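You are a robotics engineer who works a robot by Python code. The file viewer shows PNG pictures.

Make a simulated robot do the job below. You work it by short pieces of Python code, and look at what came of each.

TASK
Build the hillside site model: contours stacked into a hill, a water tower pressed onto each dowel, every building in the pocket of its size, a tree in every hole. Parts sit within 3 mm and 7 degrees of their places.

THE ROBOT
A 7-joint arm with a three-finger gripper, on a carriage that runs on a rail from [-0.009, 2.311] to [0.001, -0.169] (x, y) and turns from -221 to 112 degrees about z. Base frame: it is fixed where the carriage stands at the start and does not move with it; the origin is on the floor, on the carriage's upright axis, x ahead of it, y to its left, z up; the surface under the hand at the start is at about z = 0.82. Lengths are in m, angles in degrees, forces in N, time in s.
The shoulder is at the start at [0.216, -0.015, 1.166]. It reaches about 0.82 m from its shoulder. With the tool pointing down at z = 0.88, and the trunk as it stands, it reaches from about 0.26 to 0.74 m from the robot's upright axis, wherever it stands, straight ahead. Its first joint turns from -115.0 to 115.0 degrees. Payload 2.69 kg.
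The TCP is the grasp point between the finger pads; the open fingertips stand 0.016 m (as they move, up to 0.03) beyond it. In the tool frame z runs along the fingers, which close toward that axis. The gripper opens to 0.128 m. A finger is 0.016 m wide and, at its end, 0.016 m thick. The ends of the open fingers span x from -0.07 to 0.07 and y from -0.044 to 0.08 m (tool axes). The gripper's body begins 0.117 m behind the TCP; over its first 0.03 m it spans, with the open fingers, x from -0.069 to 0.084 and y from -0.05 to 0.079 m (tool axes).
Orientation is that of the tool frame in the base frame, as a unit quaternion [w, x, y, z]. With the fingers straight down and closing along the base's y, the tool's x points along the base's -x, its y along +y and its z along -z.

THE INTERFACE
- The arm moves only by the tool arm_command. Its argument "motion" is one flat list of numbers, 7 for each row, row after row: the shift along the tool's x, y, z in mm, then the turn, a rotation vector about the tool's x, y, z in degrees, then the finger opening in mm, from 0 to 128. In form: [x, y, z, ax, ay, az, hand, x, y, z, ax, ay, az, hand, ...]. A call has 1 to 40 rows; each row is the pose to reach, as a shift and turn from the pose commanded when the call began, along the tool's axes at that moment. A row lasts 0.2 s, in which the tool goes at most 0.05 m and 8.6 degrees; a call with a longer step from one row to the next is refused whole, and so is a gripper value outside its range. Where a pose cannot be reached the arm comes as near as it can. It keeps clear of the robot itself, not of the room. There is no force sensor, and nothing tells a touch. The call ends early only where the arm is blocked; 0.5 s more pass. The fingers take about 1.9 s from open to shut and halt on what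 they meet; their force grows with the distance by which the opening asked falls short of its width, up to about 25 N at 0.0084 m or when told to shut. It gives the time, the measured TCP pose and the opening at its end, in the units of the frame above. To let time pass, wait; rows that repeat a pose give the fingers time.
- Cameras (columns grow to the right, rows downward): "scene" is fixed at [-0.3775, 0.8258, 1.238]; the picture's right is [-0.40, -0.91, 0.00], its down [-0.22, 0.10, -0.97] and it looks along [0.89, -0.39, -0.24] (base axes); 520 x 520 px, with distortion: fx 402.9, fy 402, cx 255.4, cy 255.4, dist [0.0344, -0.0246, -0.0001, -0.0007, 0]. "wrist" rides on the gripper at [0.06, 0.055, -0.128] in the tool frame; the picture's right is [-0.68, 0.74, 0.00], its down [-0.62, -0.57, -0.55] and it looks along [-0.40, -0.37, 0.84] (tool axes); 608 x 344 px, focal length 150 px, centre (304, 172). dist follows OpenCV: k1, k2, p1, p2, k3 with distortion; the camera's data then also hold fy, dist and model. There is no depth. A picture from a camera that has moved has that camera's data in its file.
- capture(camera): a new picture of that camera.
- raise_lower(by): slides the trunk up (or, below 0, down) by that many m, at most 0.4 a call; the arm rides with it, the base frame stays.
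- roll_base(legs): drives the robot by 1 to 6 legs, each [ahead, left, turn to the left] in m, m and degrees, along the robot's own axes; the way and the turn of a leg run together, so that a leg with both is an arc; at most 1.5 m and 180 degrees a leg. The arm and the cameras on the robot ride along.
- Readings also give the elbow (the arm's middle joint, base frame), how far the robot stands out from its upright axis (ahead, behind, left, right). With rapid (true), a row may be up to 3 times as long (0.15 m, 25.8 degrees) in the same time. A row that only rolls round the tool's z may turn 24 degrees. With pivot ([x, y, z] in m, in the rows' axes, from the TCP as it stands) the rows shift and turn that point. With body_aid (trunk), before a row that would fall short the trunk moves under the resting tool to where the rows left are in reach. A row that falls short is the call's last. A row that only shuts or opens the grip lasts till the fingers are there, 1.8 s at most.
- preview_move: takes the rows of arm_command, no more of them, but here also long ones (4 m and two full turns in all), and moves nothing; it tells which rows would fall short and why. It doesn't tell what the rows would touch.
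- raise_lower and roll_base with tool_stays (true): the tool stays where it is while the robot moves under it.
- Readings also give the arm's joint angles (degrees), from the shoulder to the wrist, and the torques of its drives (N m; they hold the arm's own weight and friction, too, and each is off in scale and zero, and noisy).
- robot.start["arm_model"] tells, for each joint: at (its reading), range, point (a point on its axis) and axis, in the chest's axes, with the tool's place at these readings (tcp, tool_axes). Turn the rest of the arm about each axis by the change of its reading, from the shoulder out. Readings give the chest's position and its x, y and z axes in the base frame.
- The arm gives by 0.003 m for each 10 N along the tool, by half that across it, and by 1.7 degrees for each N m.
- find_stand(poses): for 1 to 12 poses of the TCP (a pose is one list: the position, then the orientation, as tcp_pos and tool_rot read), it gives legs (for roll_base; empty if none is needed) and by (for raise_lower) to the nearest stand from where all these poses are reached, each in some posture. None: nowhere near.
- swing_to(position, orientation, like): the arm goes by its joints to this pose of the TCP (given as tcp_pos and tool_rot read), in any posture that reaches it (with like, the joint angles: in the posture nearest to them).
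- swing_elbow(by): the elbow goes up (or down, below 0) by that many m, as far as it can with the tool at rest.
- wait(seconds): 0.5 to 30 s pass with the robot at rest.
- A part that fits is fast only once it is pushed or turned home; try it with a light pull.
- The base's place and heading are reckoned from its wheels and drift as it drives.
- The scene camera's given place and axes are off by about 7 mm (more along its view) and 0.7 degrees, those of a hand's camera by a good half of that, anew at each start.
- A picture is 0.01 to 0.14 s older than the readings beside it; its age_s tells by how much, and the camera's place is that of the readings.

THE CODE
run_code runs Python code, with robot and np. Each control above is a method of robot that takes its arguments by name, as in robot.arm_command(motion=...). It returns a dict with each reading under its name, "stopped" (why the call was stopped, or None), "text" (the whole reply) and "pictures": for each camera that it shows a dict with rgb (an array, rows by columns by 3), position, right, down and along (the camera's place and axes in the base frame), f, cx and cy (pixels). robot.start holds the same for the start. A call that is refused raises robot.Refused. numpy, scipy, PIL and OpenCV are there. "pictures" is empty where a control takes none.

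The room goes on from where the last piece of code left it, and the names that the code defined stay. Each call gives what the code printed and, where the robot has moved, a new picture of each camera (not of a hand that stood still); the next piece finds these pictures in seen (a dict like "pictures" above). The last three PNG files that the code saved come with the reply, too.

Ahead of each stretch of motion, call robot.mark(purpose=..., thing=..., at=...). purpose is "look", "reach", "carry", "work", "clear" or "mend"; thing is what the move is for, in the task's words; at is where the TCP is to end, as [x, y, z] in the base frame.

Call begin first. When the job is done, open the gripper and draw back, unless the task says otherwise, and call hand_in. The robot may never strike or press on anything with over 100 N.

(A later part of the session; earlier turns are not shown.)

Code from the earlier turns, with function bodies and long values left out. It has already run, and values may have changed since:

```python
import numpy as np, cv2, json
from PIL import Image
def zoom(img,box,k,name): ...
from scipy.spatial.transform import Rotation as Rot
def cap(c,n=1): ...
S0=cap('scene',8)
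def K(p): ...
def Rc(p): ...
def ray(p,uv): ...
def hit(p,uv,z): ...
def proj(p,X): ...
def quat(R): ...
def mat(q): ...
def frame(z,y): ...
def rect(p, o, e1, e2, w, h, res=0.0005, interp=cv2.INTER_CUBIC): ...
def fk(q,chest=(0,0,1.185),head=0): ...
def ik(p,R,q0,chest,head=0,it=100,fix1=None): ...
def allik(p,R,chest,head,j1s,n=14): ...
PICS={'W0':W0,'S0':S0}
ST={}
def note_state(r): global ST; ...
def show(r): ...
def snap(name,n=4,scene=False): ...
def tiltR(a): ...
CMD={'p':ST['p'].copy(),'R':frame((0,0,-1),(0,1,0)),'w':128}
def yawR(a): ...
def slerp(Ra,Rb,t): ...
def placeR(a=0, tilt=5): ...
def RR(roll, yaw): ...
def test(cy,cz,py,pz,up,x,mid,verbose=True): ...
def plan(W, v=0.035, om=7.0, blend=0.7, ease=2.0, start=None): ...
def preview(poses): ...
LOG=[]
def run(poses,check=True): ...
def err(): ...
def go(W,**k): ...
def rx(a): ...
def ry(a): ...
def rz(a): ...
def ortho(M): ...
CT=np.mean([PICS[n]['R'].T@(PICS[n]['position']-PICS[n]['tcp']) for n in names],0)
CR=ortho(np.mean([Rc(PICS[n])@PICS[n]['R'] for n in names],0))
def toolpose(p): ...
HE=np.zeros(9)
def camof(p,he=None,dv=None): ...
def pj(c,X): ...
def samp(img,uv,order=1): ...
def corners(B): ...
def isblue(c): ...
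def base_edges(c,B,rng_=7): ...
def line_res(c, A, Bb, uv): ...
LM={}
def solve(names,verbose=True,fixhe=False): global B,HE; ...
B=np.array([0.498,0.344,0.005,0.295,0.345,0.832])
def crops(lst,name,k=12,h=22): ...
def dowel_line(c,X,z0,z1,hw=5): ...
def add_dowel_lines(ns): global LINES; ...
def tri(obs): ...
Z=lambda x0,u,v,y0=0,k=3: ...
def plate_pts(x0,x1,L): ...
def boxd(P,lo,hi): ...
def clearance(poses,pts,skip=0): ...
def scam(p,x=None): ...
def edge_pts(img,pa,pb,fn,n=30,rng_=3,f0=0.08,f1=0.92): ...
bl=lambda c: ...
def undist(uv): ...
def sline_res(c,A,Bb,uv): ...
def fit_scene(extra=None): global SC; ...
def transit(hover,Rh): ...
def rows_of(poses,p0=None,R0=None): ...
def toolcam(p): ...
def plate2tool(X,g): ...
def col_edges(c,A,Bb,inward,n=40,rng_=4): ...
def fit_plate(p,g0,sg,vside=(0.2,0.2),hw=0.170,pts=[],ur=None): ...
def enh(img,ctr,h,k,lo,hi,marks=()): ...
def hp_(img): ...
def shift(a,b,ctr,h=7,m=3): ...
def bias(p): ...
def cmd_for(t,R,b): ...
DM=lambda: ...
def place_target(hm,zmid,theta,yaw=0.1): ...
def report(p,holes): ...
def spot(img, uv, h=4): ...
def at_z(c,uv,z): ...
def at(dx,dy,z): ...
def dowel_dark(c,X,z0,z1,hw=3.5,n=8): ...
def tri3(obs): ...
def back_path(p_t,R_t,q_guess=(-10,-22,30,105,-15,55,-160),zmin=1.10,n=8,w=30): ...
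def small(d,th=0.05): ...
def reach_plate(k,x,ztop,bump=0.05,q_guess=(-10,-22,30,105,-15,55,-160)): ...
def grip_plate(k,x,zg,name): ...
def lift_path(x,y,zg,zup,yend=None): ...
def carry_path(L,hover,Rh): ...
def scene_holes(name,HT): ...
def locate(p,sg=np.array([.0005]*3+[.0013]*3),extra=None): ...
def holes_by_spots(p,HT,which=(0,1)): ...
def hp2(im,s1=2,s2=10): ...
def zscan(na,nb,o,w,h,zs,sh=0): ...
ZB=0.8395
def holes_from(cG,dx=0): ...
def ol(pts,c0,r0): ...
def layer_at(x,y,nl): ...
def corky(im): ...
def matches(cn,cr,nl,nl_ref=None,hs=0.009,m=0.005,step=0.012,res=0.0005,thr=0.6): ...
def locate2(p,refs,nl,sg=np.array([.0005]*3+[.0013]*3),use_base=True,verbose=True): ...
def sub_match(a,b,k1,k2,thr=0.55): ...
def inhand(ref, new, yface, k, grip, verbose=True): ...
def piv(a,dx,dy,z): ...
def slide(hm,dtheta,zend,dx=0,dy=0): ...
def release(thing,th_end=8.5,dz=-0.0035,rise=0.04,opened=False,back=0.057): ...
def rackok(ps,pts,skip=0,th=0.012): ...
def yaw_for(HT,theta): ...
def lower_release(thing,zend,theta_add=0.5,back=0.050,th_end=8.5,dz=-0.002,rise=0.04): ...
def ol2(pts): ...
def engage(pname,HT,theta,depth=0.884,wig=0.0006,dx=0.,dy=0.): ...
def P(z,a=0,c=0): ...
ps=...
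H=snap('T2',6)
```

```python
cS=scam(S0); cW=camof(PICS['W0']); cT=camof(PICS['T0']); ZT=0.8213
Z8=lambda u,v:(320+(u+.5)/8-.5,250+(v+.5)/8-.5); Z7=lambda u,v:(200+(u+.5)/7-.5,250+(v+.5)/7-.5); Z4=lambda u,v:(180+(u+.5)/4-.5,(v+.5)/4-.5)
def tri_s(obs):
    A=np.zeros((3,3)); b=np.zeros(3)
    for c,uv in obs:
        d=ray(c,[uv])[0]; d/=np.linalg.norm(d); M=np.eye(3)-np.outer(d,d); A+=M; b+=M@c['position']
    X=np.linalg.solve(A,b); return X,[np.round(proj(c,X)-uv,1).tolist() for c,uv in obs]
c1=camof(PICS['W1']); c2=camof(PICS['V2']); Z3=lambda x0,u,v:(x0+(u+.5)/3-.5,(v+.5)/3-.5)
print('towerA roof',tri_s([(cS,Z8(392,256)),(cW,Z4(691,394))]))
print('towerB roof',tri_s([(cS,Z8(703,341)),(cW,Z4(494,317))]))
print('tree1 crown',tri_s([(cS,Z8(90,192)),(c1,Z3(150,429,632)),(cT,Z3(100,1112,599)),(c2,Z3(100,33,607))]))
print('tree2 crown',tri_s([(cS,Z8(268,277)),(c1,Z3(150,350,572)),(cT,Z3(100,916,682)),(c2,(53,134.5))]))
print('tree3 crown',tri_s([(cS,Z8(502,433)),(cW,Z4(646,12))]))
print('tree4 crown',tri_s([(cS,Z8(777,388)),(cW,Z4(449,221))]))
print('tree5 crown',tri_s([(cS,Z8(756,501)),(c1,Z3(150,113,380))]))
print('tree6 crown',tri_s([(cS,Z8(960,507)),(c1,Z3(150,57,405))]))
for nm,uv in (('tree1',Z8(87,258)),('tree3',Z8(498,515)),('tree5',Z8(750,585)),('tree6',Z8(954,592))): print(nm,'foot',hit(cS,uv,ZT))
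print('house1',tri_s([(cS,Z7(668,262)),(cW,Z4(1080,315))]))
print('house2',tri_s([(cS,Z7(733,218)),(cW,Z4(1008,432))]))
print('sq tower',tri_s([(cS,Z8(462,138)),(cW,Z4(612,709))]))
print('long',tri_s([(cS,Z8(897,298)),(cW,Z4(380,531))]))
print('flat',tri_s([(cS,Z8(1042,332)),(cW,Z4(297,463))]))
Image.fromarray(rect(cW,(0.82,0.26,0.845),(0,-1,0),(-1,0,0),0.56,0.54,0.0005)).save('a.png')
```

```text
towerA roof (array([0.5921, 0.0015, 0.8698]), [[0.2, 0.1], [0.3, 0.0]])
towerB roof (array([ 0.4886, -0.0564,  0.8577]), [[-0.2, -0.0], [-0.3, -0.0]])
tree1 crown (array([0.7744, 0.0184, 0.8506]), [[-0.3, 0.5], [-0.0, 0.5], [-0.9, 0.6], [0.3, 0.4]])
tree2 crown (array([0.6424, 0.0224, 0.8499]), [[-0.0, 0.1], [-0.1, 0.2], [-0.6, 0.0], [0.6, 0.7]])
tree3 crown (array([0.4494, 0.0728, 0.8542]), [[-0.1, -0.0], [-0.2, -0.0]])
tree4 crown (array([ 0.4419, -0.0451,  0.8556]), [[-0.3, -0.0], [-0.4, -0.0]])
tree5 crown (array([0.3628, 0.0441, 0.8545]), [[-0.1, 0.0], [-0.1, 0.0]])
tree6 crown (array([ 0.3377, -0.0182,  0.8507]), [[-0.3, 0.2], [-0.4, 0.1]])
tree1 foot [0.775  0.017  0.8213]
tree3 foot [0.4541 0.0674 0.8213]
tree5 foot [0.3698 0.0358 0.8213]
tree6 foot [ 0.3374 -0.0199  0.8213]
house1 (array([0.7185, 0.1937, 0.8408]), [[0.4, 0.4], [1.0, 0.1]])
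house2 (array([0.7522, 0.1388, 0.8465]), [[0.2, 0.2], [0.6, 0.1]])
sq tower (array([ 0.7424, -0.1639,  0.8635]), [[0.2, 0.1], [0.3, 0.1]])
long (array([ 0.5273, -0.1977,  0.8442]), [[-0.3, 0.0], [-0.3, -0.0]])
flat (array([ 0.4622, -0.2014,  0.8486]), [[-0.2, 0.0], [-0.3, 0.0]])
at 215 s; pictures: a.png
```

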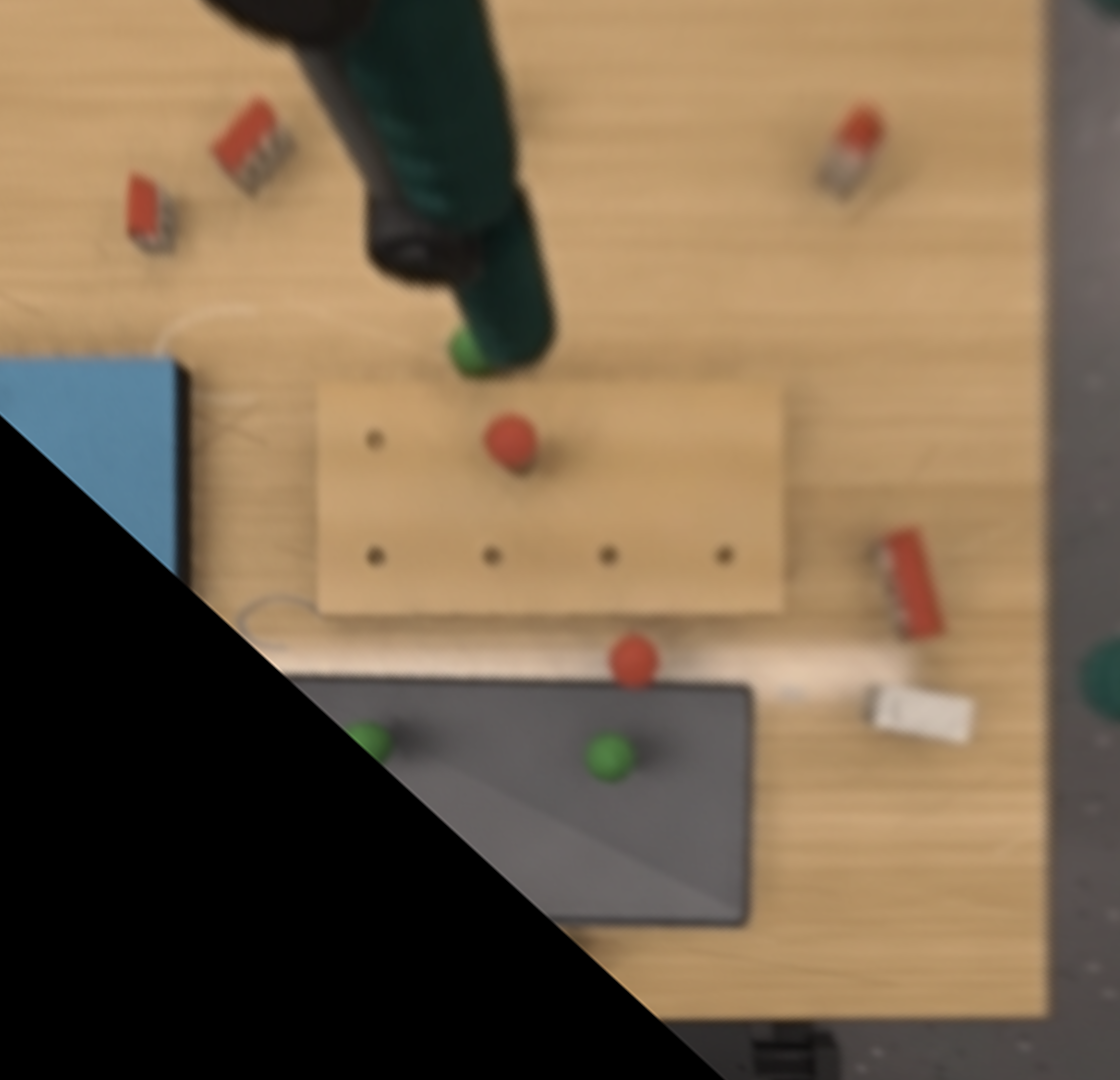

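```python
robot.mark(purpose='clear',thing='top contour',at=[0.592,0.495,1.045])
go([([0.6175,0.342,0.95],RR(0,-270),14,0.02),([0.592,0.495,1.045],yawR(0),42)],v=0.04,om=7.5)
H=snap('T3',8); locate2(H,[('T2',7),('R5',6)],7)
robot.mark(purpose='reach',thing='water tower',at=[0.592,0.0015,0.965])
xy0=np.array(ST['xyh']); pA=camof(H)['t']; dvA=H['dv'].copy()
r=robot.roll_base(legs=[[0,-0.495,0]]); show(r)
r=robot.raise_lower(by=-0.08); show(r)
H=snap('N0',8,True)
zoom(H['rgb'],(100,0,550,260),3,'a.png')
zoom(PICS['SN0']['rgb'],(200,250,400,380),6,'b.png')
Image.fromarray(rect(camof(PICS['T3']),(0.67,0.54,ZB+0.018),(0,-1,0),(-1,0,0),0.39,0.34,0.0004)).save('c.png')
```

```text
t 218.4 stop None tcp [0.592  0.4945 1.0453] rot [0.0, -0.003, 1.0, 0.001] w 0.0411 
  q [  0.5   7.   33.6 100.4 -14.   53.8 -22. ] tq [ -1.49  -0.33 -15.98  -5.95  -0.16   0.16  -0.03] chest [-0.0013  0.5445  1.2416] xyh [-0.0033, 0.5436, -0.0]
  meas-cmd mm [ 0.  -0.5  0.3] deg [0.11 0.   0.34]
  locate [-0.1   0.2   0.18] [ 0.04  0.05 -0.09] cost 28.2 [5, 46, 10, 0]
  matches [38, 31] median px [0.24 0.18]
t 221.4 stop None tcp [ 0.593  -0.007   1.0448] rot [-0.001, 0.004, 1.0, 0.002] w 0.0411 
  q [  0.5   7.   33.6 100.5 -13.9  53.7 -22. ] tq [ -1.21   0.03 -15.79  -5.63  -0.19   0.11   0.  ] chest [0.0002 0.0486 1.2416] xyh [0.0007, 0.0488, -0.3]
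t 222.9 stop None tcp [ 0.5912 -0.0088  0.9653] rot [0.0, 0.004, 1.0, 0.002] w 0.0411 
  q [  0.7   6.8  33.4 100.4 -14.1  53.9 -22. ] tq [ -1.26  -0.27 -15.38  -5.24   0.12   0.01   0.01] chest [-0.0005  0.047   1.1605] xyh [-0.0003, 0.0458, -0.5]
at 223 s; pictures: scene, wrist, a.png, b.png, c.png
```

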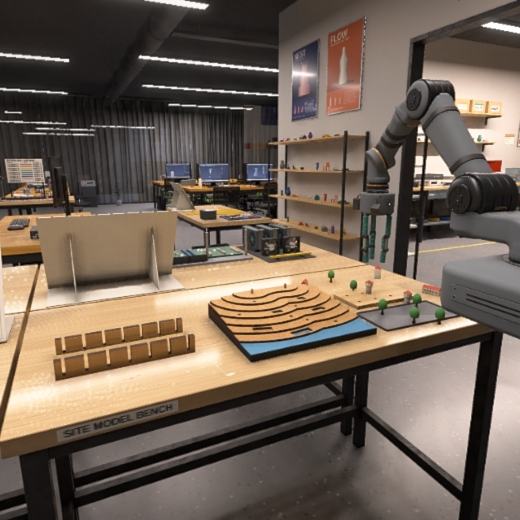

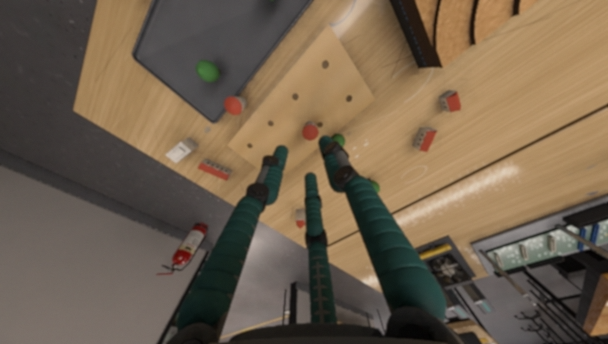

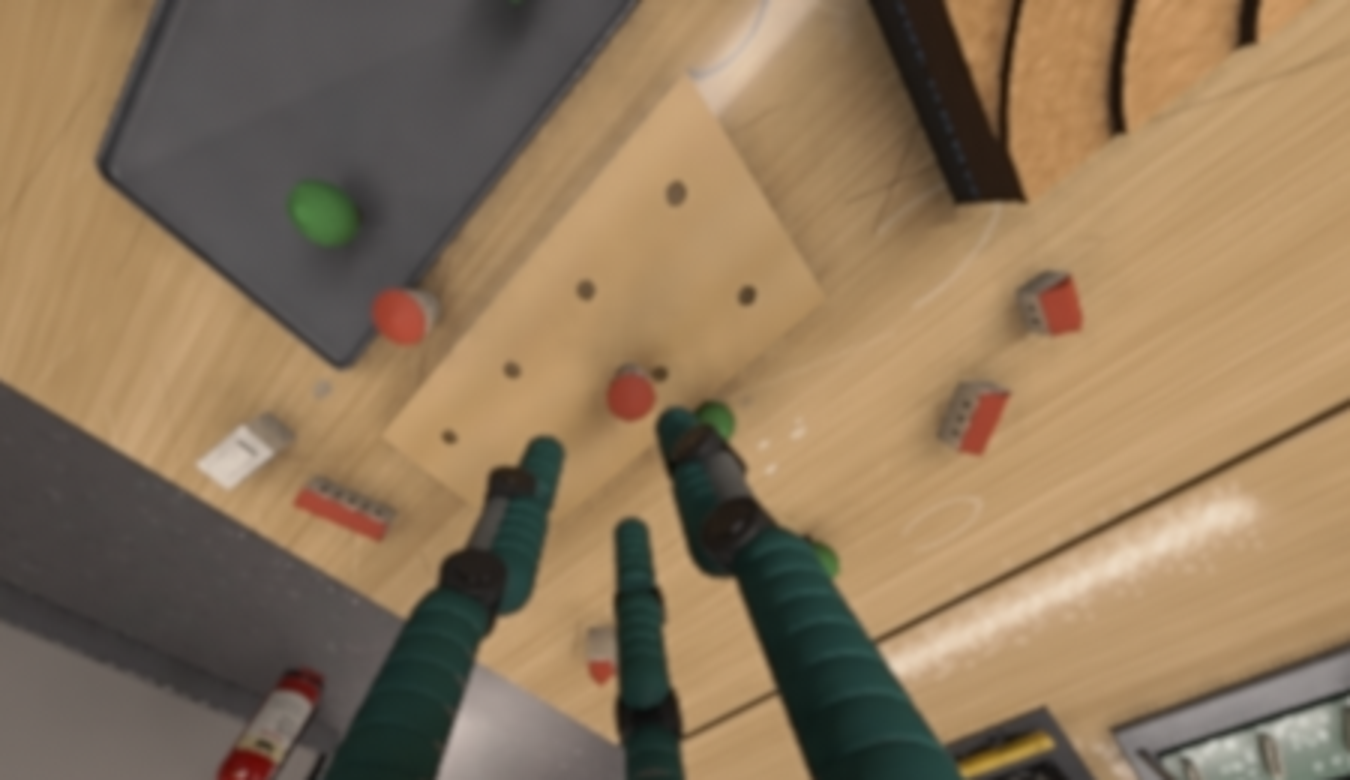

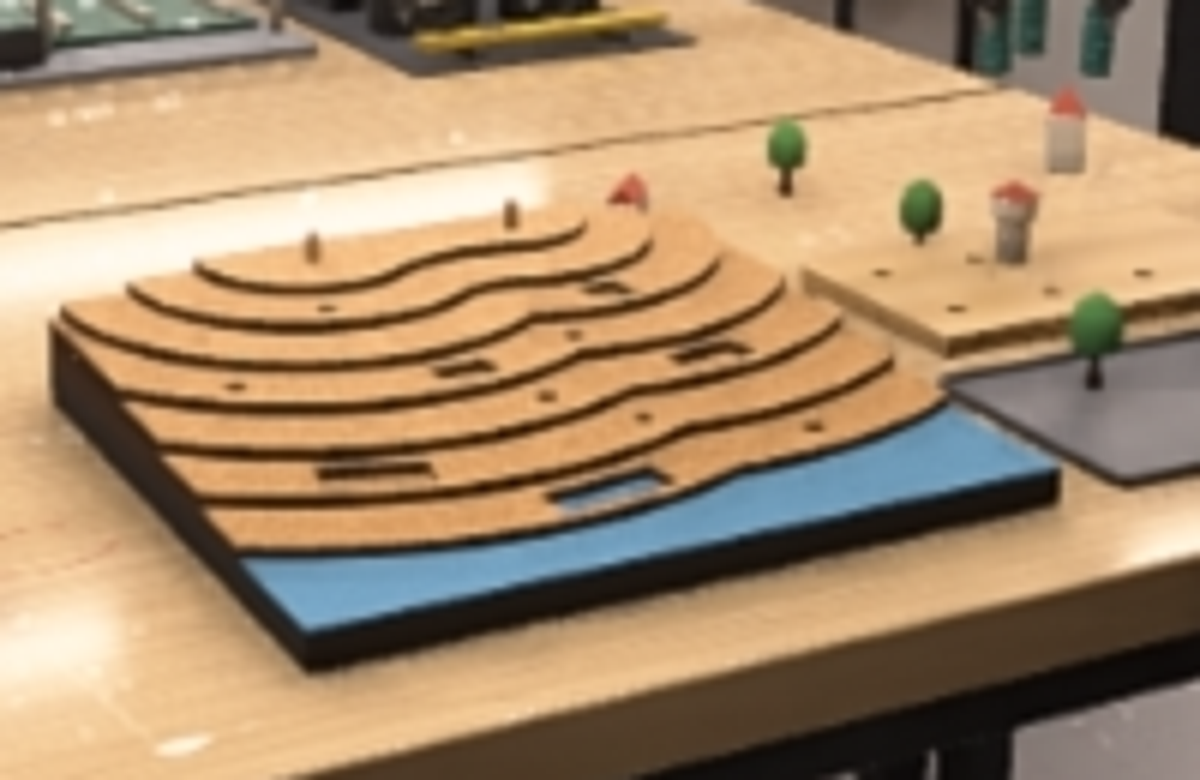

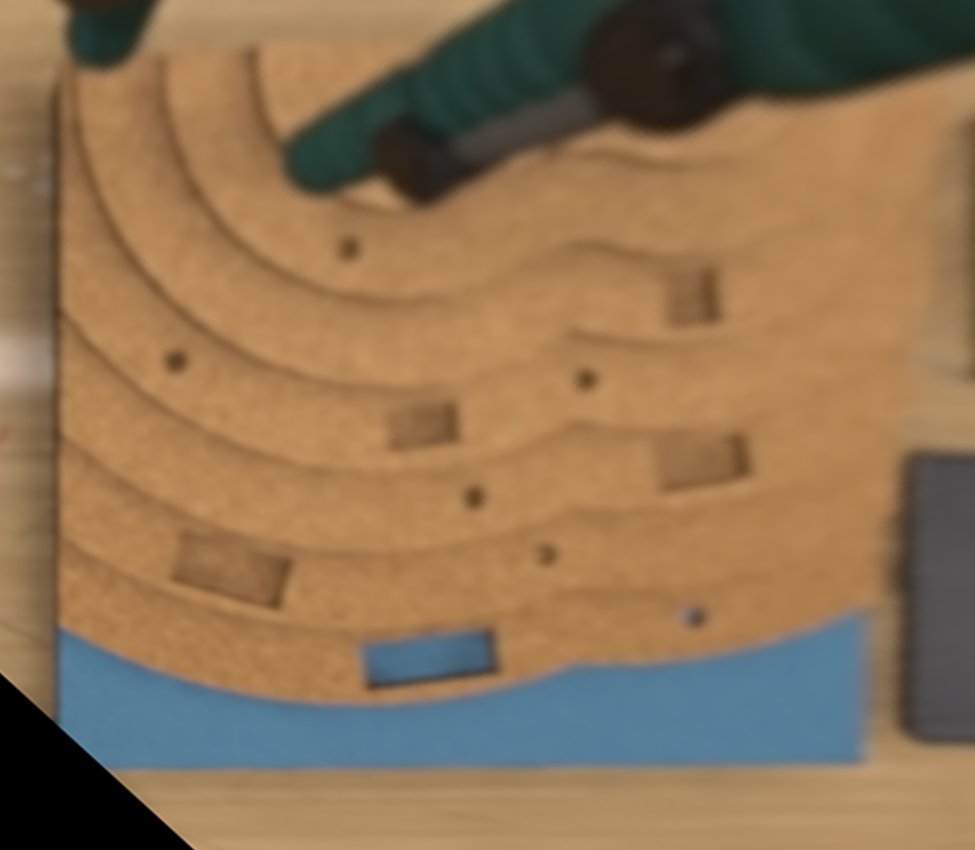

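```python
FR=np.zeros(6)   # reading frame of stand 2 -> map: translation, rotation vector about a point near the work
FC=np.array([0.5,0.25,0.9])
def frmap(t,R,fr=None):
    fr=FR if fr is None else fr; Q=Rot.from_rotvec(fr[3:]).as_matrix(); return Q@(t-FC)+FC+fr[:3],Q@R
def toolpose(p,fr=None):
    R2=ortho(Rc(p).T@CR); R=ortho(R2*0.6+p['R']*0.4); t=0.5*(p['tcp']+p['position']-R2@CT)
    return frmap(t,R,fr) if p.get('stand')==2 else (t,R)
def camof(p,he=None,dv=None,fr=None):
    he=HE if he is None else he
    t,R=toolpose(p,fr)
    if dv is None: dv=p.get('dv')
    if dv is not None:
        t=t+dv[:3]; R=Rot.from_rotvec(dv[3:]).as_matrix()@R
    C=Rot.from_rotvec(he[3:6]).as_matrix()@CR@R.T
    return dict(rgb=p['rgb'],position=t+R@(CT+he[:3]),right=C[0],down=C[1],along=C[2],f=150.4+he[8],cx=303.5+he[6],cy=171.5+he[7],t=t,R=R)
_snap=snap
def snap(name,n=4,scene=False):
    p=_snap(name,n,scene); p['stand']=2; return p
PICS['N0']['stand']=2
def blob(img,uv,h=6,kind='dark'):
    for it in range(2):
        u0,v0=int(round(uv[0])),int(round(uv[1])); V,U=np.mgrid[v0-h:v0+h+1,u0-h:u0+h+1]; I=img[np.clip(V,0,img.shape[0]-1),np.clip(U,0,img.shape[1]-1)].astype(float)
        rr=np.hypot(U-uv[0],V-uv[1])
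        if kind=='dark': g=I[...,0]+I[...,1]; w=np.median(g[(rr>h-1.5)&(rr<=h)])-g
        elif kind=='red': w=(I[...,0]-I[...,1])/(I[...,0]+1)-0.30
        elif kind=='green': w=(I[...,1]-I[...,0])/(I[...,1]+1)+0.12
        w=np.where(rr<=h,w,0); w=np.clip(w/np.percentile(w,97)-0.25,0,0.5); uv=np.array([(w*U).sum(),(w*V).sum()])/w.sum()
    return uv
cN=camof(PICS['N0']); cW=camof(PICS['W0'])
hw=[blob(cW['rgb'],Z4(*u),5) for u in ((743,208),(797,304),(651,298),(570,377),(498,447))]
hn=[blob(cN['rgb'],Z3(100,*u),6) for u in ((677,193),(748,296),(586,290),(512,370),(450,437))]
hs_=[blob(S0['rgb'],Z8(*u),3) for u in ((316,412),(216,363),(442,387),(566,363))]
cS=scam(S0)
for a,b,c_ in zip(hw,hs_,hn): print(tri_s([(cW,a),(cS,b)]))
print(hit(cW,hw,0.8333),hit(cN,hn,0.8333))
print('corner',hit(cN,Z3(100,956,204),ZT),corners(B)[3])
c2=camof(PICS['V2']); print('V2 holes',hit(c2,[blob(c2['rgb'],(49,51),7),blob(c2['rgb'],(87,106),7)],0.8333))
S1=cap('scene',30)
crops([(S1['rgb'],(369,287),[]),(S1['rgb'],(408,297),[]),(S1['rgb'],(382,306),[]),(cN['rgb'],(310,131),[]),(cN['rgb'],(234,105),[]),(cN['rgb'],(208,71),[])],'a.png',k=13,h=16)
```

```text
(array([0.5437, 0.076 , 0.8323]), [[-0.1, -0.0], [-0.1, -0.0]])
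(array([0.6036, 0.0763, 0.8325]), [[-0.1, -0.0], [-0.1, -0.0]])
(array([0.544 , 0.016 , 0.8321]), [[-0.1, -0.0], [-0.0, -0.0]])
(array([ 0.5442, -0.0439,  0.833 ]), [[0.0, 0.0], [0.0, 0.0]])
[[ 0.5438  0.0759  0.8333]
 [ 0.6035  0.0762  0.8333]
 [ 0.5439  0.0159  0.8333]
 [ 0.5441 -0.0439  0.8333]
 [ 0.5442 -0.1036  0.8333]] [[ 0.5439  0.0759  0.8333]
 [ 0.6036  0.0759  0.8333]
 [ 0.5439  0.016   0.8333]
 [ 0.5442 -0.0435  0.8333]
 [ 0.5443 -0.1031  0.8333]]
corner [0.6439 0.1773 0.8213] [0.6439 0.175  0.8393]
V2 holes [[0.5441 0.0767 0.8333]
 [0.6037 0.077  0.8333]]
at 223 s; pictures: a.png
```

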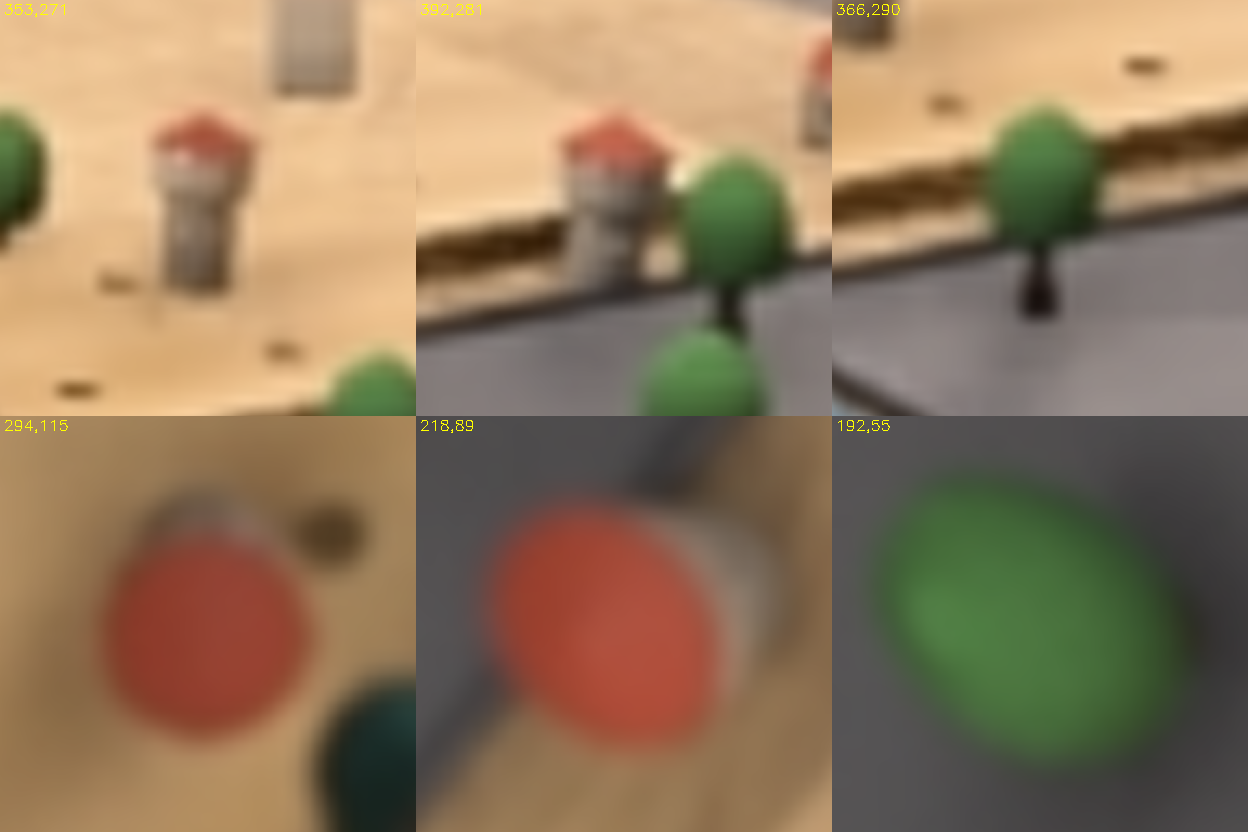

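```python
CMD.update(p=np.array([0.5922,-0.0082,0.965]),R=rz(-0.46)@yawR(0),w=42)
TA=hit(cN,(309.9,131.9),0.868); TB=hit(cN,(218+(605-416)/13,89+(625-416)/13),0.856); print(TA,TB,hit(cW,Z4(691,394),0.868),hit(cW,Z4(494,317),0.856))
g=np.array([TA[0],TA[1],0.877])
robot.mark(purpose='reach',thing='water tower',at=[float(x) for x in g])
go([([g[0],g[1],0.925],yawR(0),42,0.02),(g,yawR(0),42,0.015)],ease=1.5)
H=snap('N1',6); c=camof(H)
uv=blob(H['rgb'],pj(c,[TA[0],TA[1],0.868])[0],18,'red'); print(uv,hit(c,uv,0.868),c['t'])
zoom(H['rgb'],(230,100,390,230),7,'a.png')
```

```text
[0.5926 0.0019 0.868 ] [ 0.4887 -0.0561  0.856 ] [0.5921 0.0012 0.868 ] [ 0.489 -0.056  0.856]
t 225.3 stop None tcp [0.5944 0.0013 0.8767] rot [0.0, 0.001, 1.0, 0.002] w 0.0411 
  q [ -1.1   7.7  45.4 103.3  -9.   36.3 -16.7] tq [ -1.3   -0.31 -16.67  -4.86  -0.13   0.08  -0.02] chest [-0.0003  0.047   1.1605] xyh [-0.0003, 0.0458, -0.5]
  meas-cmd mm [ 1.8 -0.6 -0.3] deg [ 0.23  0.   -0.11]
[305.5487 165.5022] [0.5937 0.0012 0.868 ] [0.5938 0.0011 0.8771]
at 225 s; pictures: scene, wrist, a.png
```

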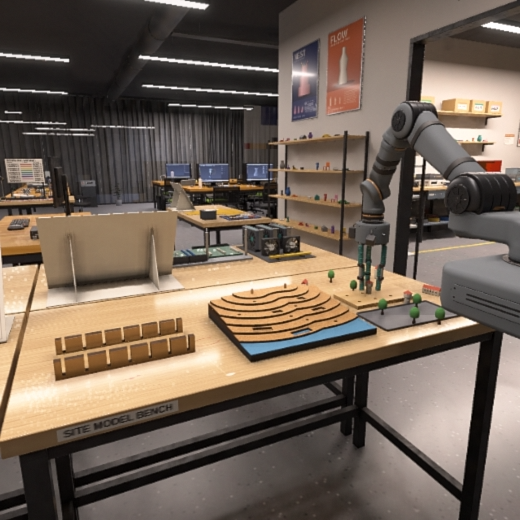

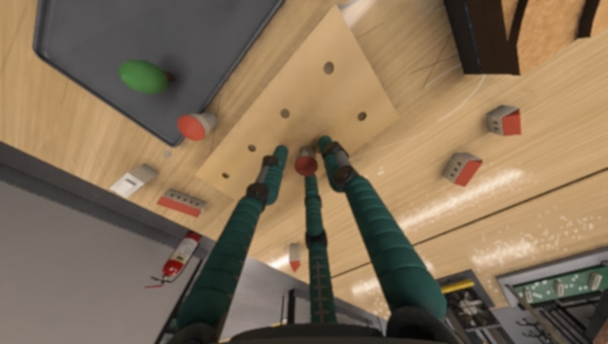

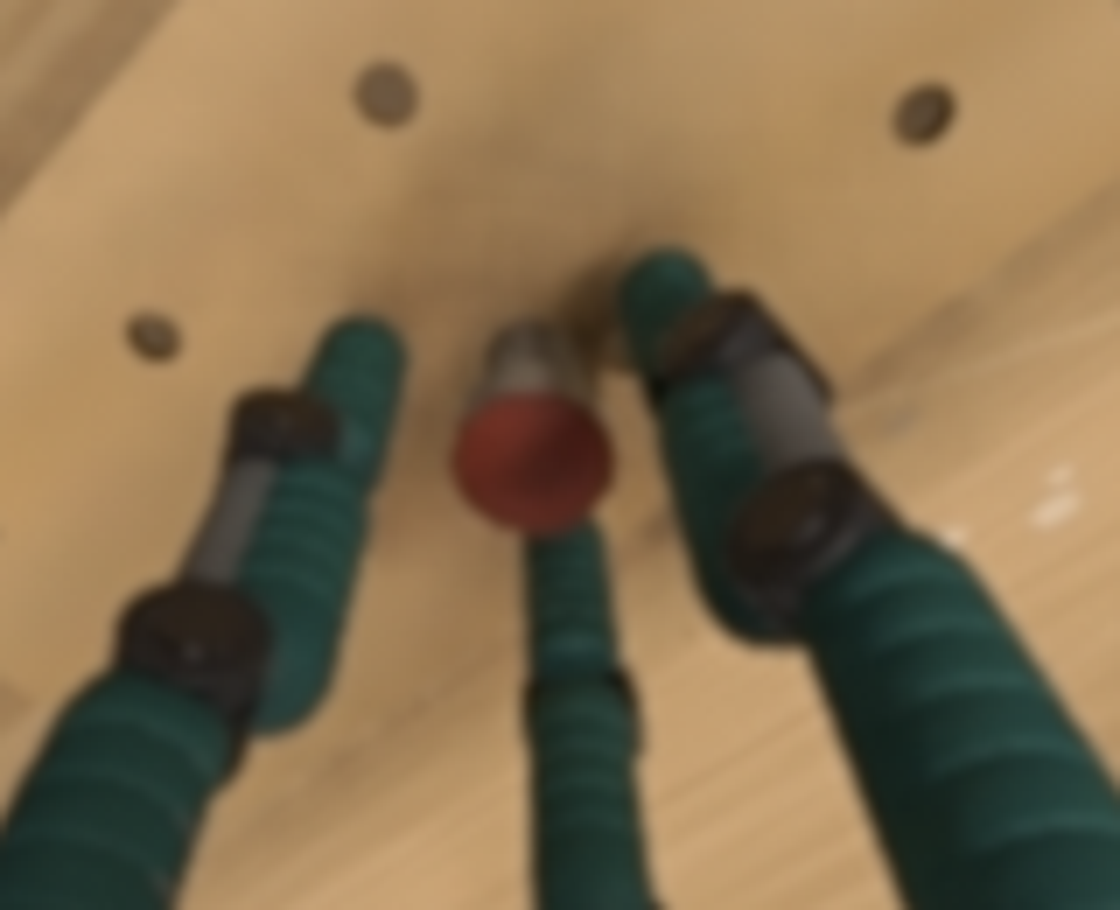

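```python
run([(CMD['p'],CMD['R'],0)]); snap('N2',4)
def carry(dst,R,zc,w=0,v=0.04,up=0.02,down=0.02):
    p=CMD['p']; dst=np.array(dst,float)
    a=p+(dst-p)*0.12; a[2]=zc; b_=p+(dst-p)*0.88; b_[2]=max(zc,dst[2]+0.005)
    return plan([(p+[0,0,up],CMD['R'],None,0.02),(a,slerp(CMD['R'],R,0.12),None),(b_,slerp(CMD['R'],R,0.95),w),(dst+[0,0,min(down,b_[2]-dst[2])],R,w),(dst,R,w,0.015)],v=v,om=7.5,blend=0.6,ease=2)
dst=np.array([LM['dL'][0],LM['dL'][1],0.964])
robot.mark(purpose='carry',thing='water tower',at=[float(dst[0]),float(dst[1]),0.925])
if 0.018<ST['w']<0.027 and run(carry(dst,yawR(0),0.975)):
    H=snap('N3',8,True); locate2(H,[('T3',7),('T2',7)],7); c=camof(H)
    crops([(H['rgb'],(304,150),list(pj(c,[LM['dL'],[*LM['dL'][:2],0.8815]]))),(H['rgb'],pj(c,LM['dR'])[0],list(pj(c,[LM['dR'],[*LM['dR'][:2],0.8815]]))),(PICS['SN3']['rgb'],(252,275),[])],'a.png',k=8,h=32)
```

```text
t 226.3 stop None tcp [0.5944 0.0015 0.8767] rot [0.0, 0.001, 1.0, 0.002] w 0.0245 
  q [ -1.1   7.7  45.5 103.3  -9.   36.3 -16.7] tq [ -1.16  -0.17 -16.76  -4.27  -0.07   0.06   0.02] chest [-0.0003  0.047   1.1605] xyh [-0.0003, 0.0458, -0.5]
  meas-cmd mm [ 1.8 -0.4 -0.3] deg [ 0.23  0.   -0.11]
t 229.8 stop None tcp [0.615  0.3943 0.9646] rot [0.0, 0.001, 1.0, 0.002] w 0.0242 
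  q [-29.3  -4.2  59.5  46.6 -25.5  87.8   7.3] tq [ -1.22  -0.66 -20.75  -7.16   0.05   0.09  -0.01] chest [-0.0003  0.047   1.1605] xyh [-0.0003, 0.0458, -0.5]
  meas-cmd mm [ 0.2 -1.3  0.6] deg [ 0.23  0.   -0.11]
  locate [ 1.13 -0.07  0.54] [-0.04  0.05  0.  ] cost 30.0 [0, 22, 10, 0]
  matches [79, 39] median px [0.32 0.33]
at 230 s; pictures: scene, wrist, a.png
```

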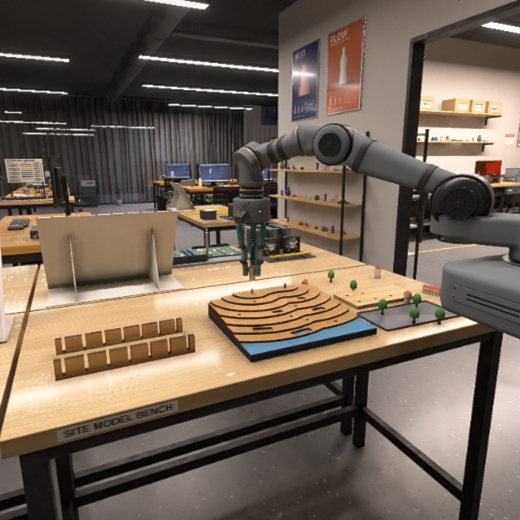

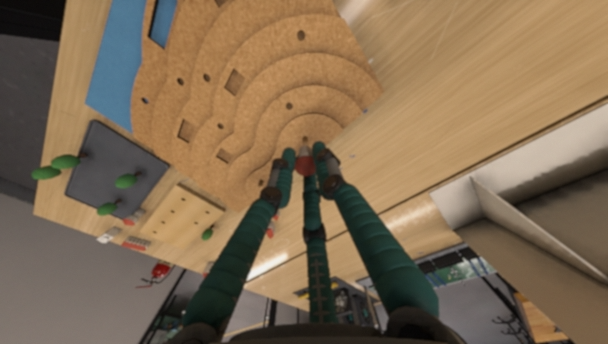

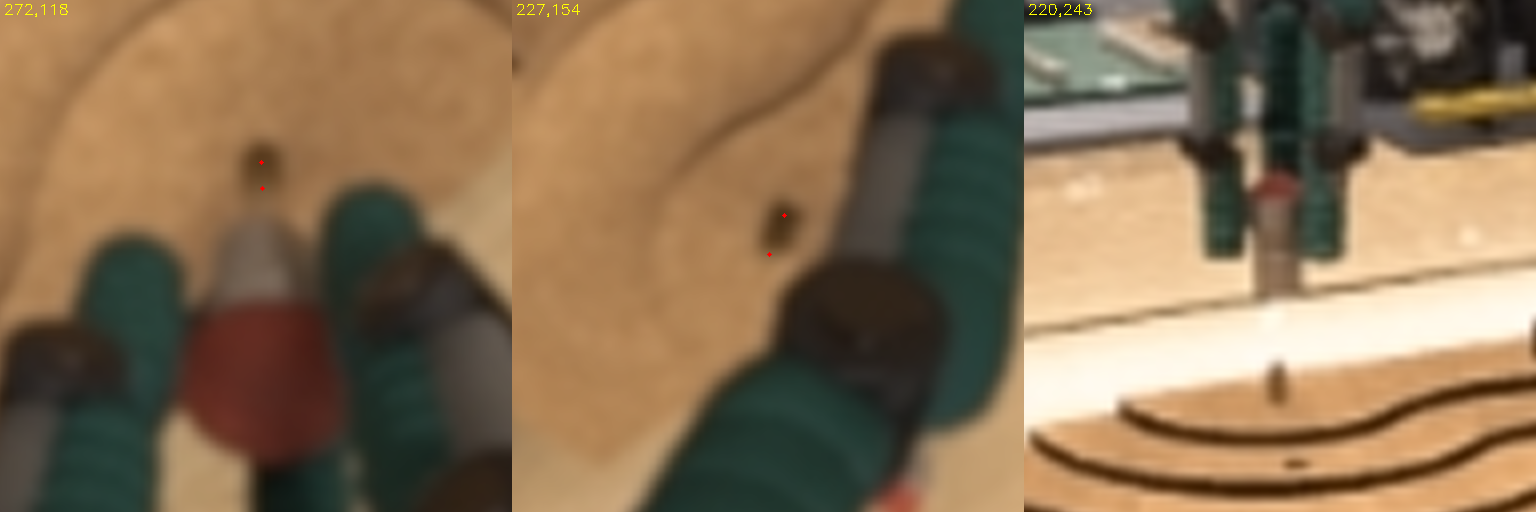

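```python
def overlay(img,curves,ctr,h=24,k=14,gain=1.0):
    u,v=int(round(ctr[0])),int(round(ctr[1])); M=np.array([[k,0,-(u-h)*k],[0,k,-(v-h)*k]],float)
    im=cv2.warpAffine(np.clip(img*float(gain),0,255).astype(np.uint8),M,(2*h*k,2*h*k),flags=cv2.INTER_CUBIC)
    for cv_ in curves:
        for m in np.array(cv_).reshape(-1,2): cv2.circle(im,(int(round((m[0]-u+h)*k)),int(round((m[1]-v+h)*k))),1,(0,255,255),-1)
    cv2.putText(im,f'{u-h},{v-h}',(3,14),0,0.5,(255,255,0),1); return im
def circ(c,r,n=36): a=np.linspace(0,2*np.pi,n,endpoint=False); return np.array(c)+r*np.c_[np.cos(a),np.sin(a),0*a]
tc=toolcam(H); cv_=[pj(tc,circ((0,0,0.0437),0.008)),pj(tc,circ((0,0,0.009),0.0122))]
c=camof(H); cS=scam(PICS['SN3'])
sv=[proj(cS,c['t']+np.array(circ((0,0,z),r,16))@c['R'].T) for z,r in ((0.0437,.008),(0.009,.0122))]+[proj(cS,[LM['dL']])]
Image.fromarray(np.hstack([overlay(PICS['N2']['rgb'],cv_,(305,158),18,14,1.5),overlay(H['rgb'],cv_,(305,158),18,14,1.3),overlay(cS['rgb'],sv,(252,278),18,14)])).save('a.png'); print(c['t'])
```

```text
[0.6162 0.3939 0.9657]
at 230 s; pictures: a.png
```

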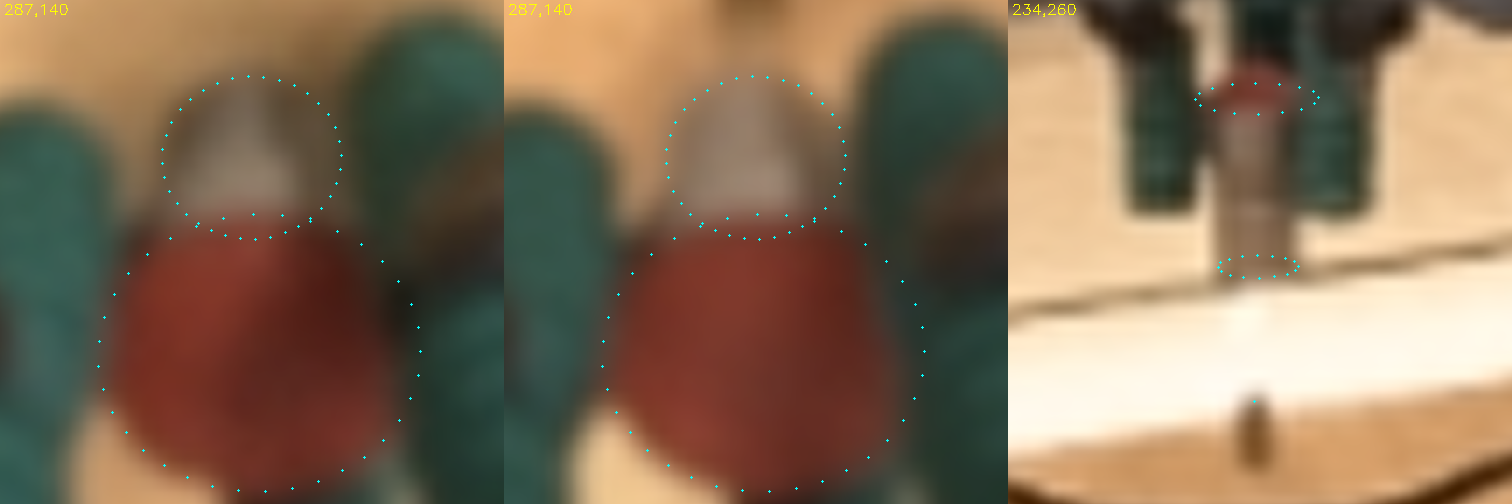

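```python
def aim(pname,part,target):
    # command position that puts the tool-frame point 'part' on 'target' (keeps the commanded orientation)
    c=camof(PICS[pname]); return CMD['p']+np.array(target)-(c['t']+c['R']@np.array(part))
def descend(p_end,zs,wig=0.0005,R=None):
    R=CMD['R'] if R is None else R
    return [(np.array([p_end[0]+a*wig,p_end[1]+b*wig,p_end[2]+z]),R,0) for z,a,b in zs]
pe=aim('N3',(0,0,0.0437),(0.6148,0.3956,0.895)); pe[2]+=0.0005; print(pe)
robot.mark(purpose='carry',thing='water tower',at=[float(pe[0]),float(pe[1]),0.932])
run(descend(pe,[(.018,0,0),(.009,0,0),(.003,0,0),(.001,0,0),(-.001,1,0),(-.0025,0,1),(-.004,-1,0),(-.0055,0,-1),(-.007,0,0)]))
H=snap('N4',6,True); locate2(H,[('N3',7)],7); c=camof(H); print(c['t']+c['R']@[0,0,.0437]-LM['dL'])
tc=toolcam(H)
Image.fromarray(np.hstack([overlay(H['rgb'],cv_,(305,158),18,14,1.3),overlay(PICS['SN4']['rgb'],[],(252,282),18,14)])).save('a.png')
```

```text
[0.6135 0.3972 0.9375]
t 231.9 stop None tcp [0.6142 0.3955 0.9316] rot [0.0, -0.001, 1.0, 0.001] w 0.0242 
  q [-29.3  -4.6  61.9  49.9 -23.1  80.7  10.5] tq [ -3.69  -1.3  -20.89  -6.39   1.18   0.17  -0.02] chest [-0.0002  0.0467  1.1605] xyh [-0.0003, 0.0458, -0.5]
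  meas-cmd mm [ 0.7 -1.7  1.1] deg [0.11 0.   0.11]
  locate [1.5  0.   0.24] [-0.02 -0.02 -0.08] cost 17.4 [0, 21, 10, 0]
  matches [86] median px [0.1 0.1]
[-0.      0.0004 -0.0058]
at 232 s; pictures: scene, wrist, a.png
```

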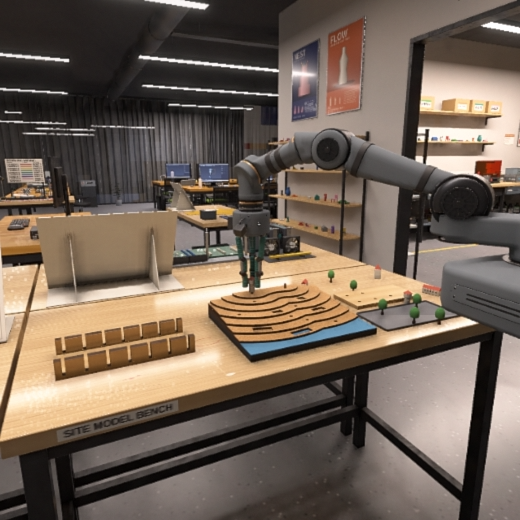

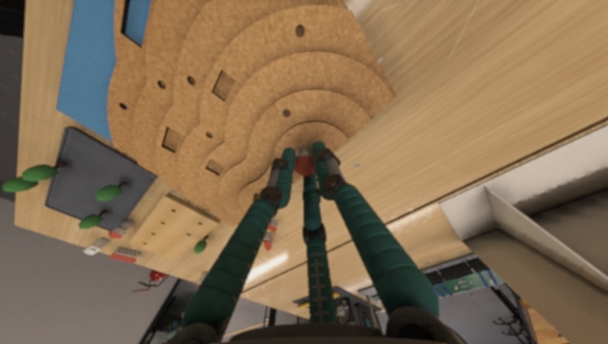

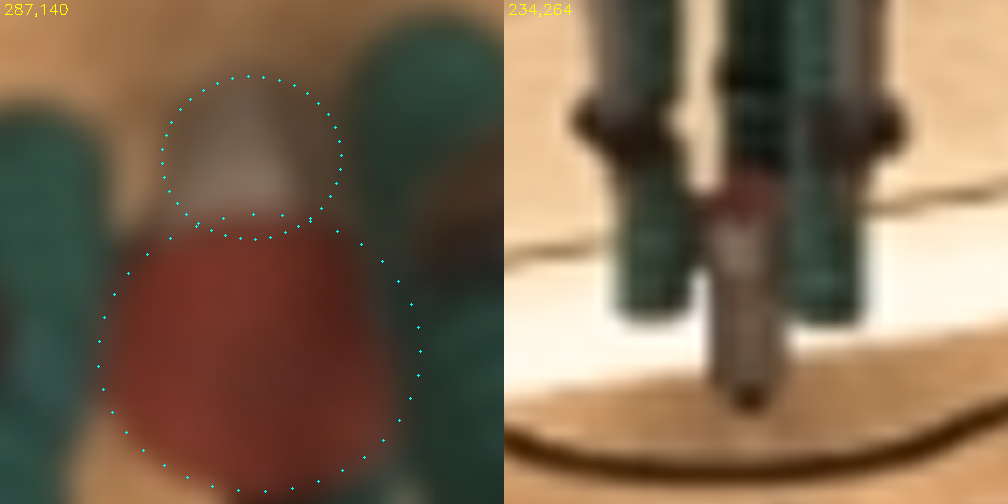

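```python
robot.mark(purpose='work',thing='water tower',at=[float(pe[0]),float(pe[1]),0.9245])
pe2=pe+[0,-0.0004,0]
run(descend(pe2,[(-.0095,0,0),(-.012,0,0),(-.014,0,0),(-.016,0,0),(-.0175,0,0)]))
H=snap('N5',6,True); locate2(H,[('N3',7)],7); c=camof(H); print(c['t']+c['R']@[0,0,.0437])
Image.fromarray(np.hstack([overlay(H['rgb'],cv_,(305,158),18,14,1.3),overlay(PICS['SN5']['rgb'],[],(252,282),18,14)])).save('a.png')
```

```text
t 233.1 stop None tcp [0.6141 0.3951 0.9269] rot [0.003, 0.002, 1.0, 0.003] w 0.0242 
  q [-29.1  -4.6  62.2  50.5 -22.3  79.2  10.9] tq [ -3.65  -1.67 -13.27  -3.04   1.29  -0.17   0.04] chest [-0.0014  0.0443  1.1617] xyh [-0.0003, 0.0458, -0.5]
  meas-cmd mm [ 0.6 -1.7  6.9] deg [ 0.34 -0.34 -0.23]
  locate [ 0.93 -0.    0.45] [-0.02  0.04 -0.01] cost 9.3 [0, 21, 10, 0]
  matches [84] median px [0.05 0.07]
[0.615  0.3956 0.8841]
at 233 s; pictures: scene, wrist, a.png
```

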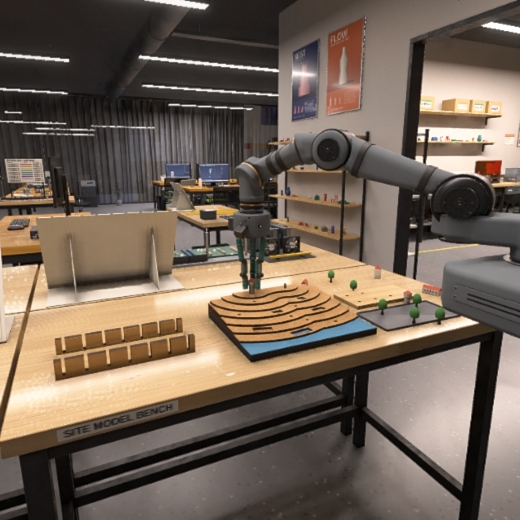

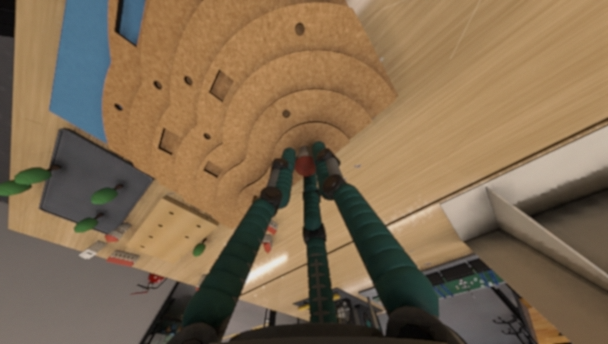

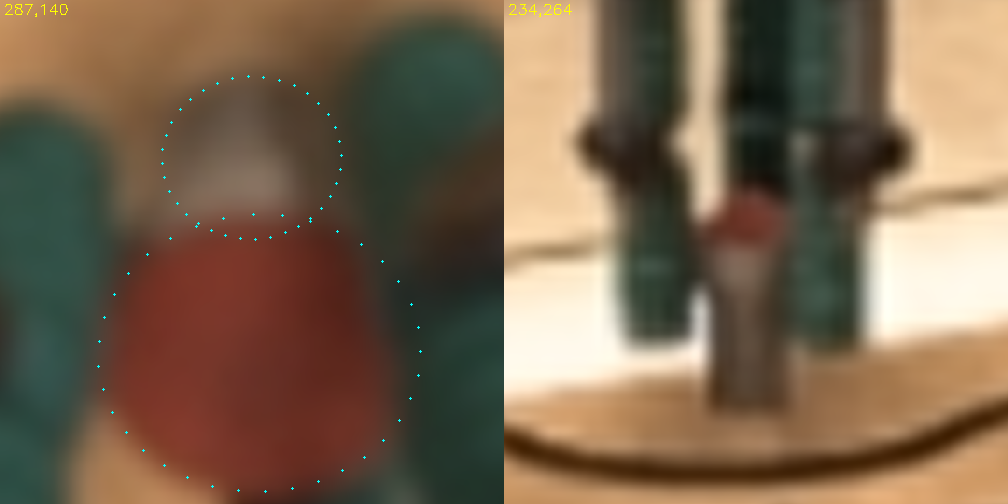

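```python
robot.mark(purpose='work',thing='water tower onto the left dowel',at=[0.614,0.396,0.925])
p0=CMD['p'].copy()
r=run([(p0-[0,0,0.002],CMD['R'],0),(p0-[0,0,0.004],CMD['R'],0)])
print(ST['p'],ST['tq'])
snap('N6',scene=True)
c=scam(PICS['SN6']); uv=proj(c,np.array([[0.6148,0.3956,0.90]]))[0]; print(uv)
zoom(PICS['SN6']['rgb'],(int(uv[0]-30),int(uv[1]-35),int(uv[0]+30),int(uv[1]+25)),12,'z.png')
```

```text
t 233.7 stop None tcp [0.614  0.395  0.9269] rot [0.004, 0.003, 1.0, 0.003] w 0.0242 
  q [-29.1  -4.6  62.3  50.4 -22.3  79.1  10.9] tq [-3.84 -1.38 -9.39 -1.59  1.09  0.01 -0.03] chest [-0.0025  0.0442  1.1612] xyh [-0.0003, 0.0458, -0.5]
  meas-cmd mm [ 0.5 -1.8 10.9] deg [ 0.34 -0.46 -0.34]
[0.614  0.395  0.9269] [-3.84 -1.38 -9.39 -1.59  1.09  0.01 -0.03]
251.56483279985852
Traceback (most recent call last):
  File "code94", line 7, in <module>
    zoom(PICS['SN6']['rgb'],(int(uv[0]-30),int(uv[1]-35),int(uv[0]+30),int(uv[1]+25)),12,'z.png')
                                 ~~^^^
IndexError: invalid index to scalar variable.
at 234 s; pictures: scene, wrist
```

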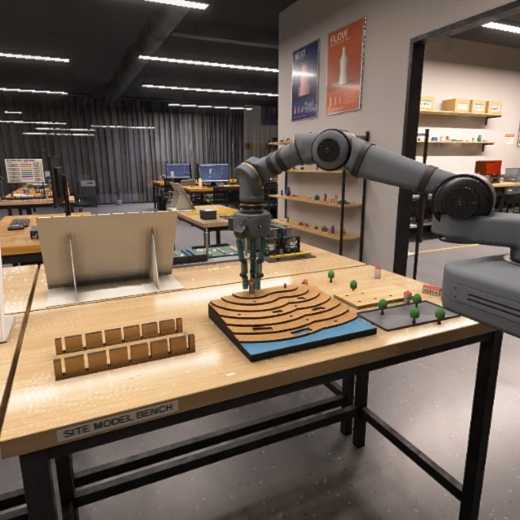

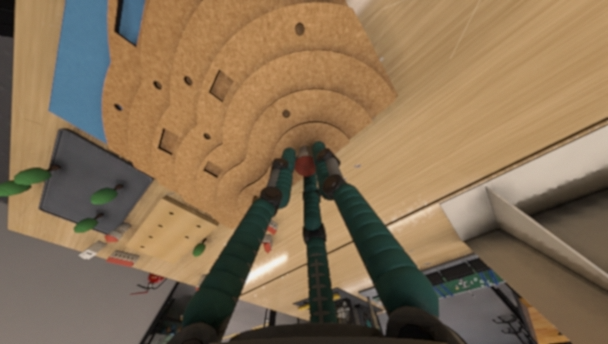

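```python
for l in LOG[-8:]: print(np.round(l[0],4),np.round(l[2],4),np.round((l[2]-l[0])*1e3,1))
c=scam(PICS['SN6']); uv=proj(c,np.array([0.6148,0.3956,0.90])); print(uv)
zoom(PICS['SN6']['rgb'],(int(uv[0]-30),int(uv[1]-35),int(uv[0]+30),int(uv[1]+25)),12,'z.png')
```

```text
[0.6175 0.342  0.9085] [0.6178 0.3418 0.91  ] [ 0.3 -0.2  1.5]
[0.592 0.495 1.045] [0.592  0.4945 1.0453] [ 0.  -0.5  0.3]
[0.5926 0.0019 0.877 ] [0.5944 0.0013 0.8767] [ 1.8 -0.6 -0.3]
[0.5926 0.0019 0.877 ] [0.5944 0.0015 0.8767] [ 1.8 -0.4 -0.3]
[0.6148 0.3956 0.964 ] [0.615  0.3943 0.9646] [ 0.2 -1.3  0.6]
[0.6135 0.3972 0.9305] [0.6142 0.3955 0.9316] [ 0.7 -1.7  1.1]
[0.6135 0.3968 0.92  ] [0.6141 0.3951 0.9269] [ 0.6 -1.7  6.9]
[0.6135 0.3968 0.916 ] [0.614  0.395  0.9269] [ 0.5 -1.8 10.9]
[251.5648 286.7564]
at 234 s; pictures: z.png
```

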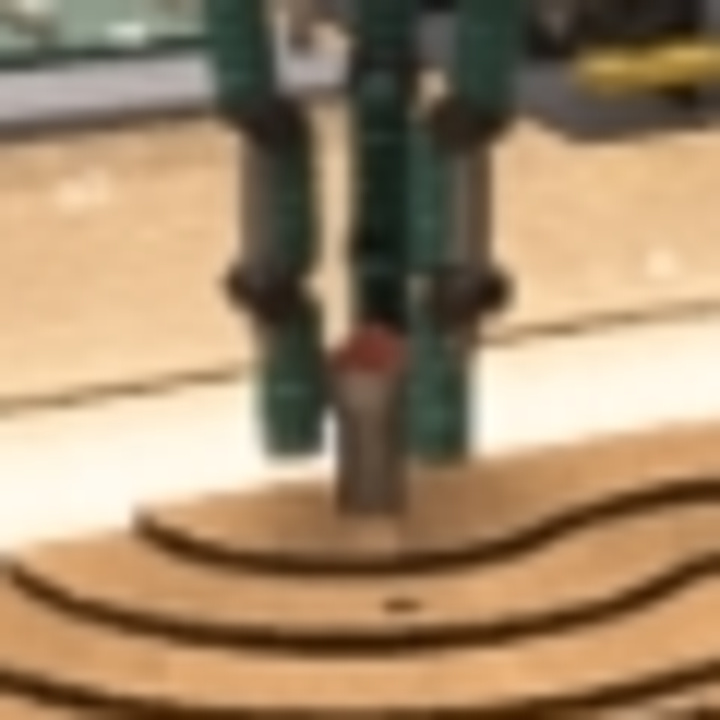

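```python
robot.mark(purpose='work',thing='water tower on the left dowel (light pull)',at=[0.614,0.395,0.927])
r=run([(np.array([0.6135,0.3966,0.923]),CMD['R'],0),(np.array([0.6135,0.3966,0.9278]),CMD['R'],0)])
print(ST['p'],ST['tq'])
```

```text
t 234.5 stop None tcp [0.6141 0.3951 0.9269] rot [0.0, 0.001, 1.0, 0.002] w 0.0245 
  q [-29.   -4.8  61.6  51.4 -22.2  78.8  11. ] tq [ -2.89  -1.05 -23.72  -8.28   0.72   0.36  -0.09] chest [-0.      0.0476  1.1604] xyh [-0.0003, 0.0458, -0.5]
  meas-cmd mm [ 0.6 -1.5 -0.9] deg [ 0.23  0.   -0.11]
[0.6141 0.3951 0.9269] [ -2.89  -1.05 -23.72  -8.28   0.72   0.36  -0.09]
at 235 s; pictures: scene, wrist
```

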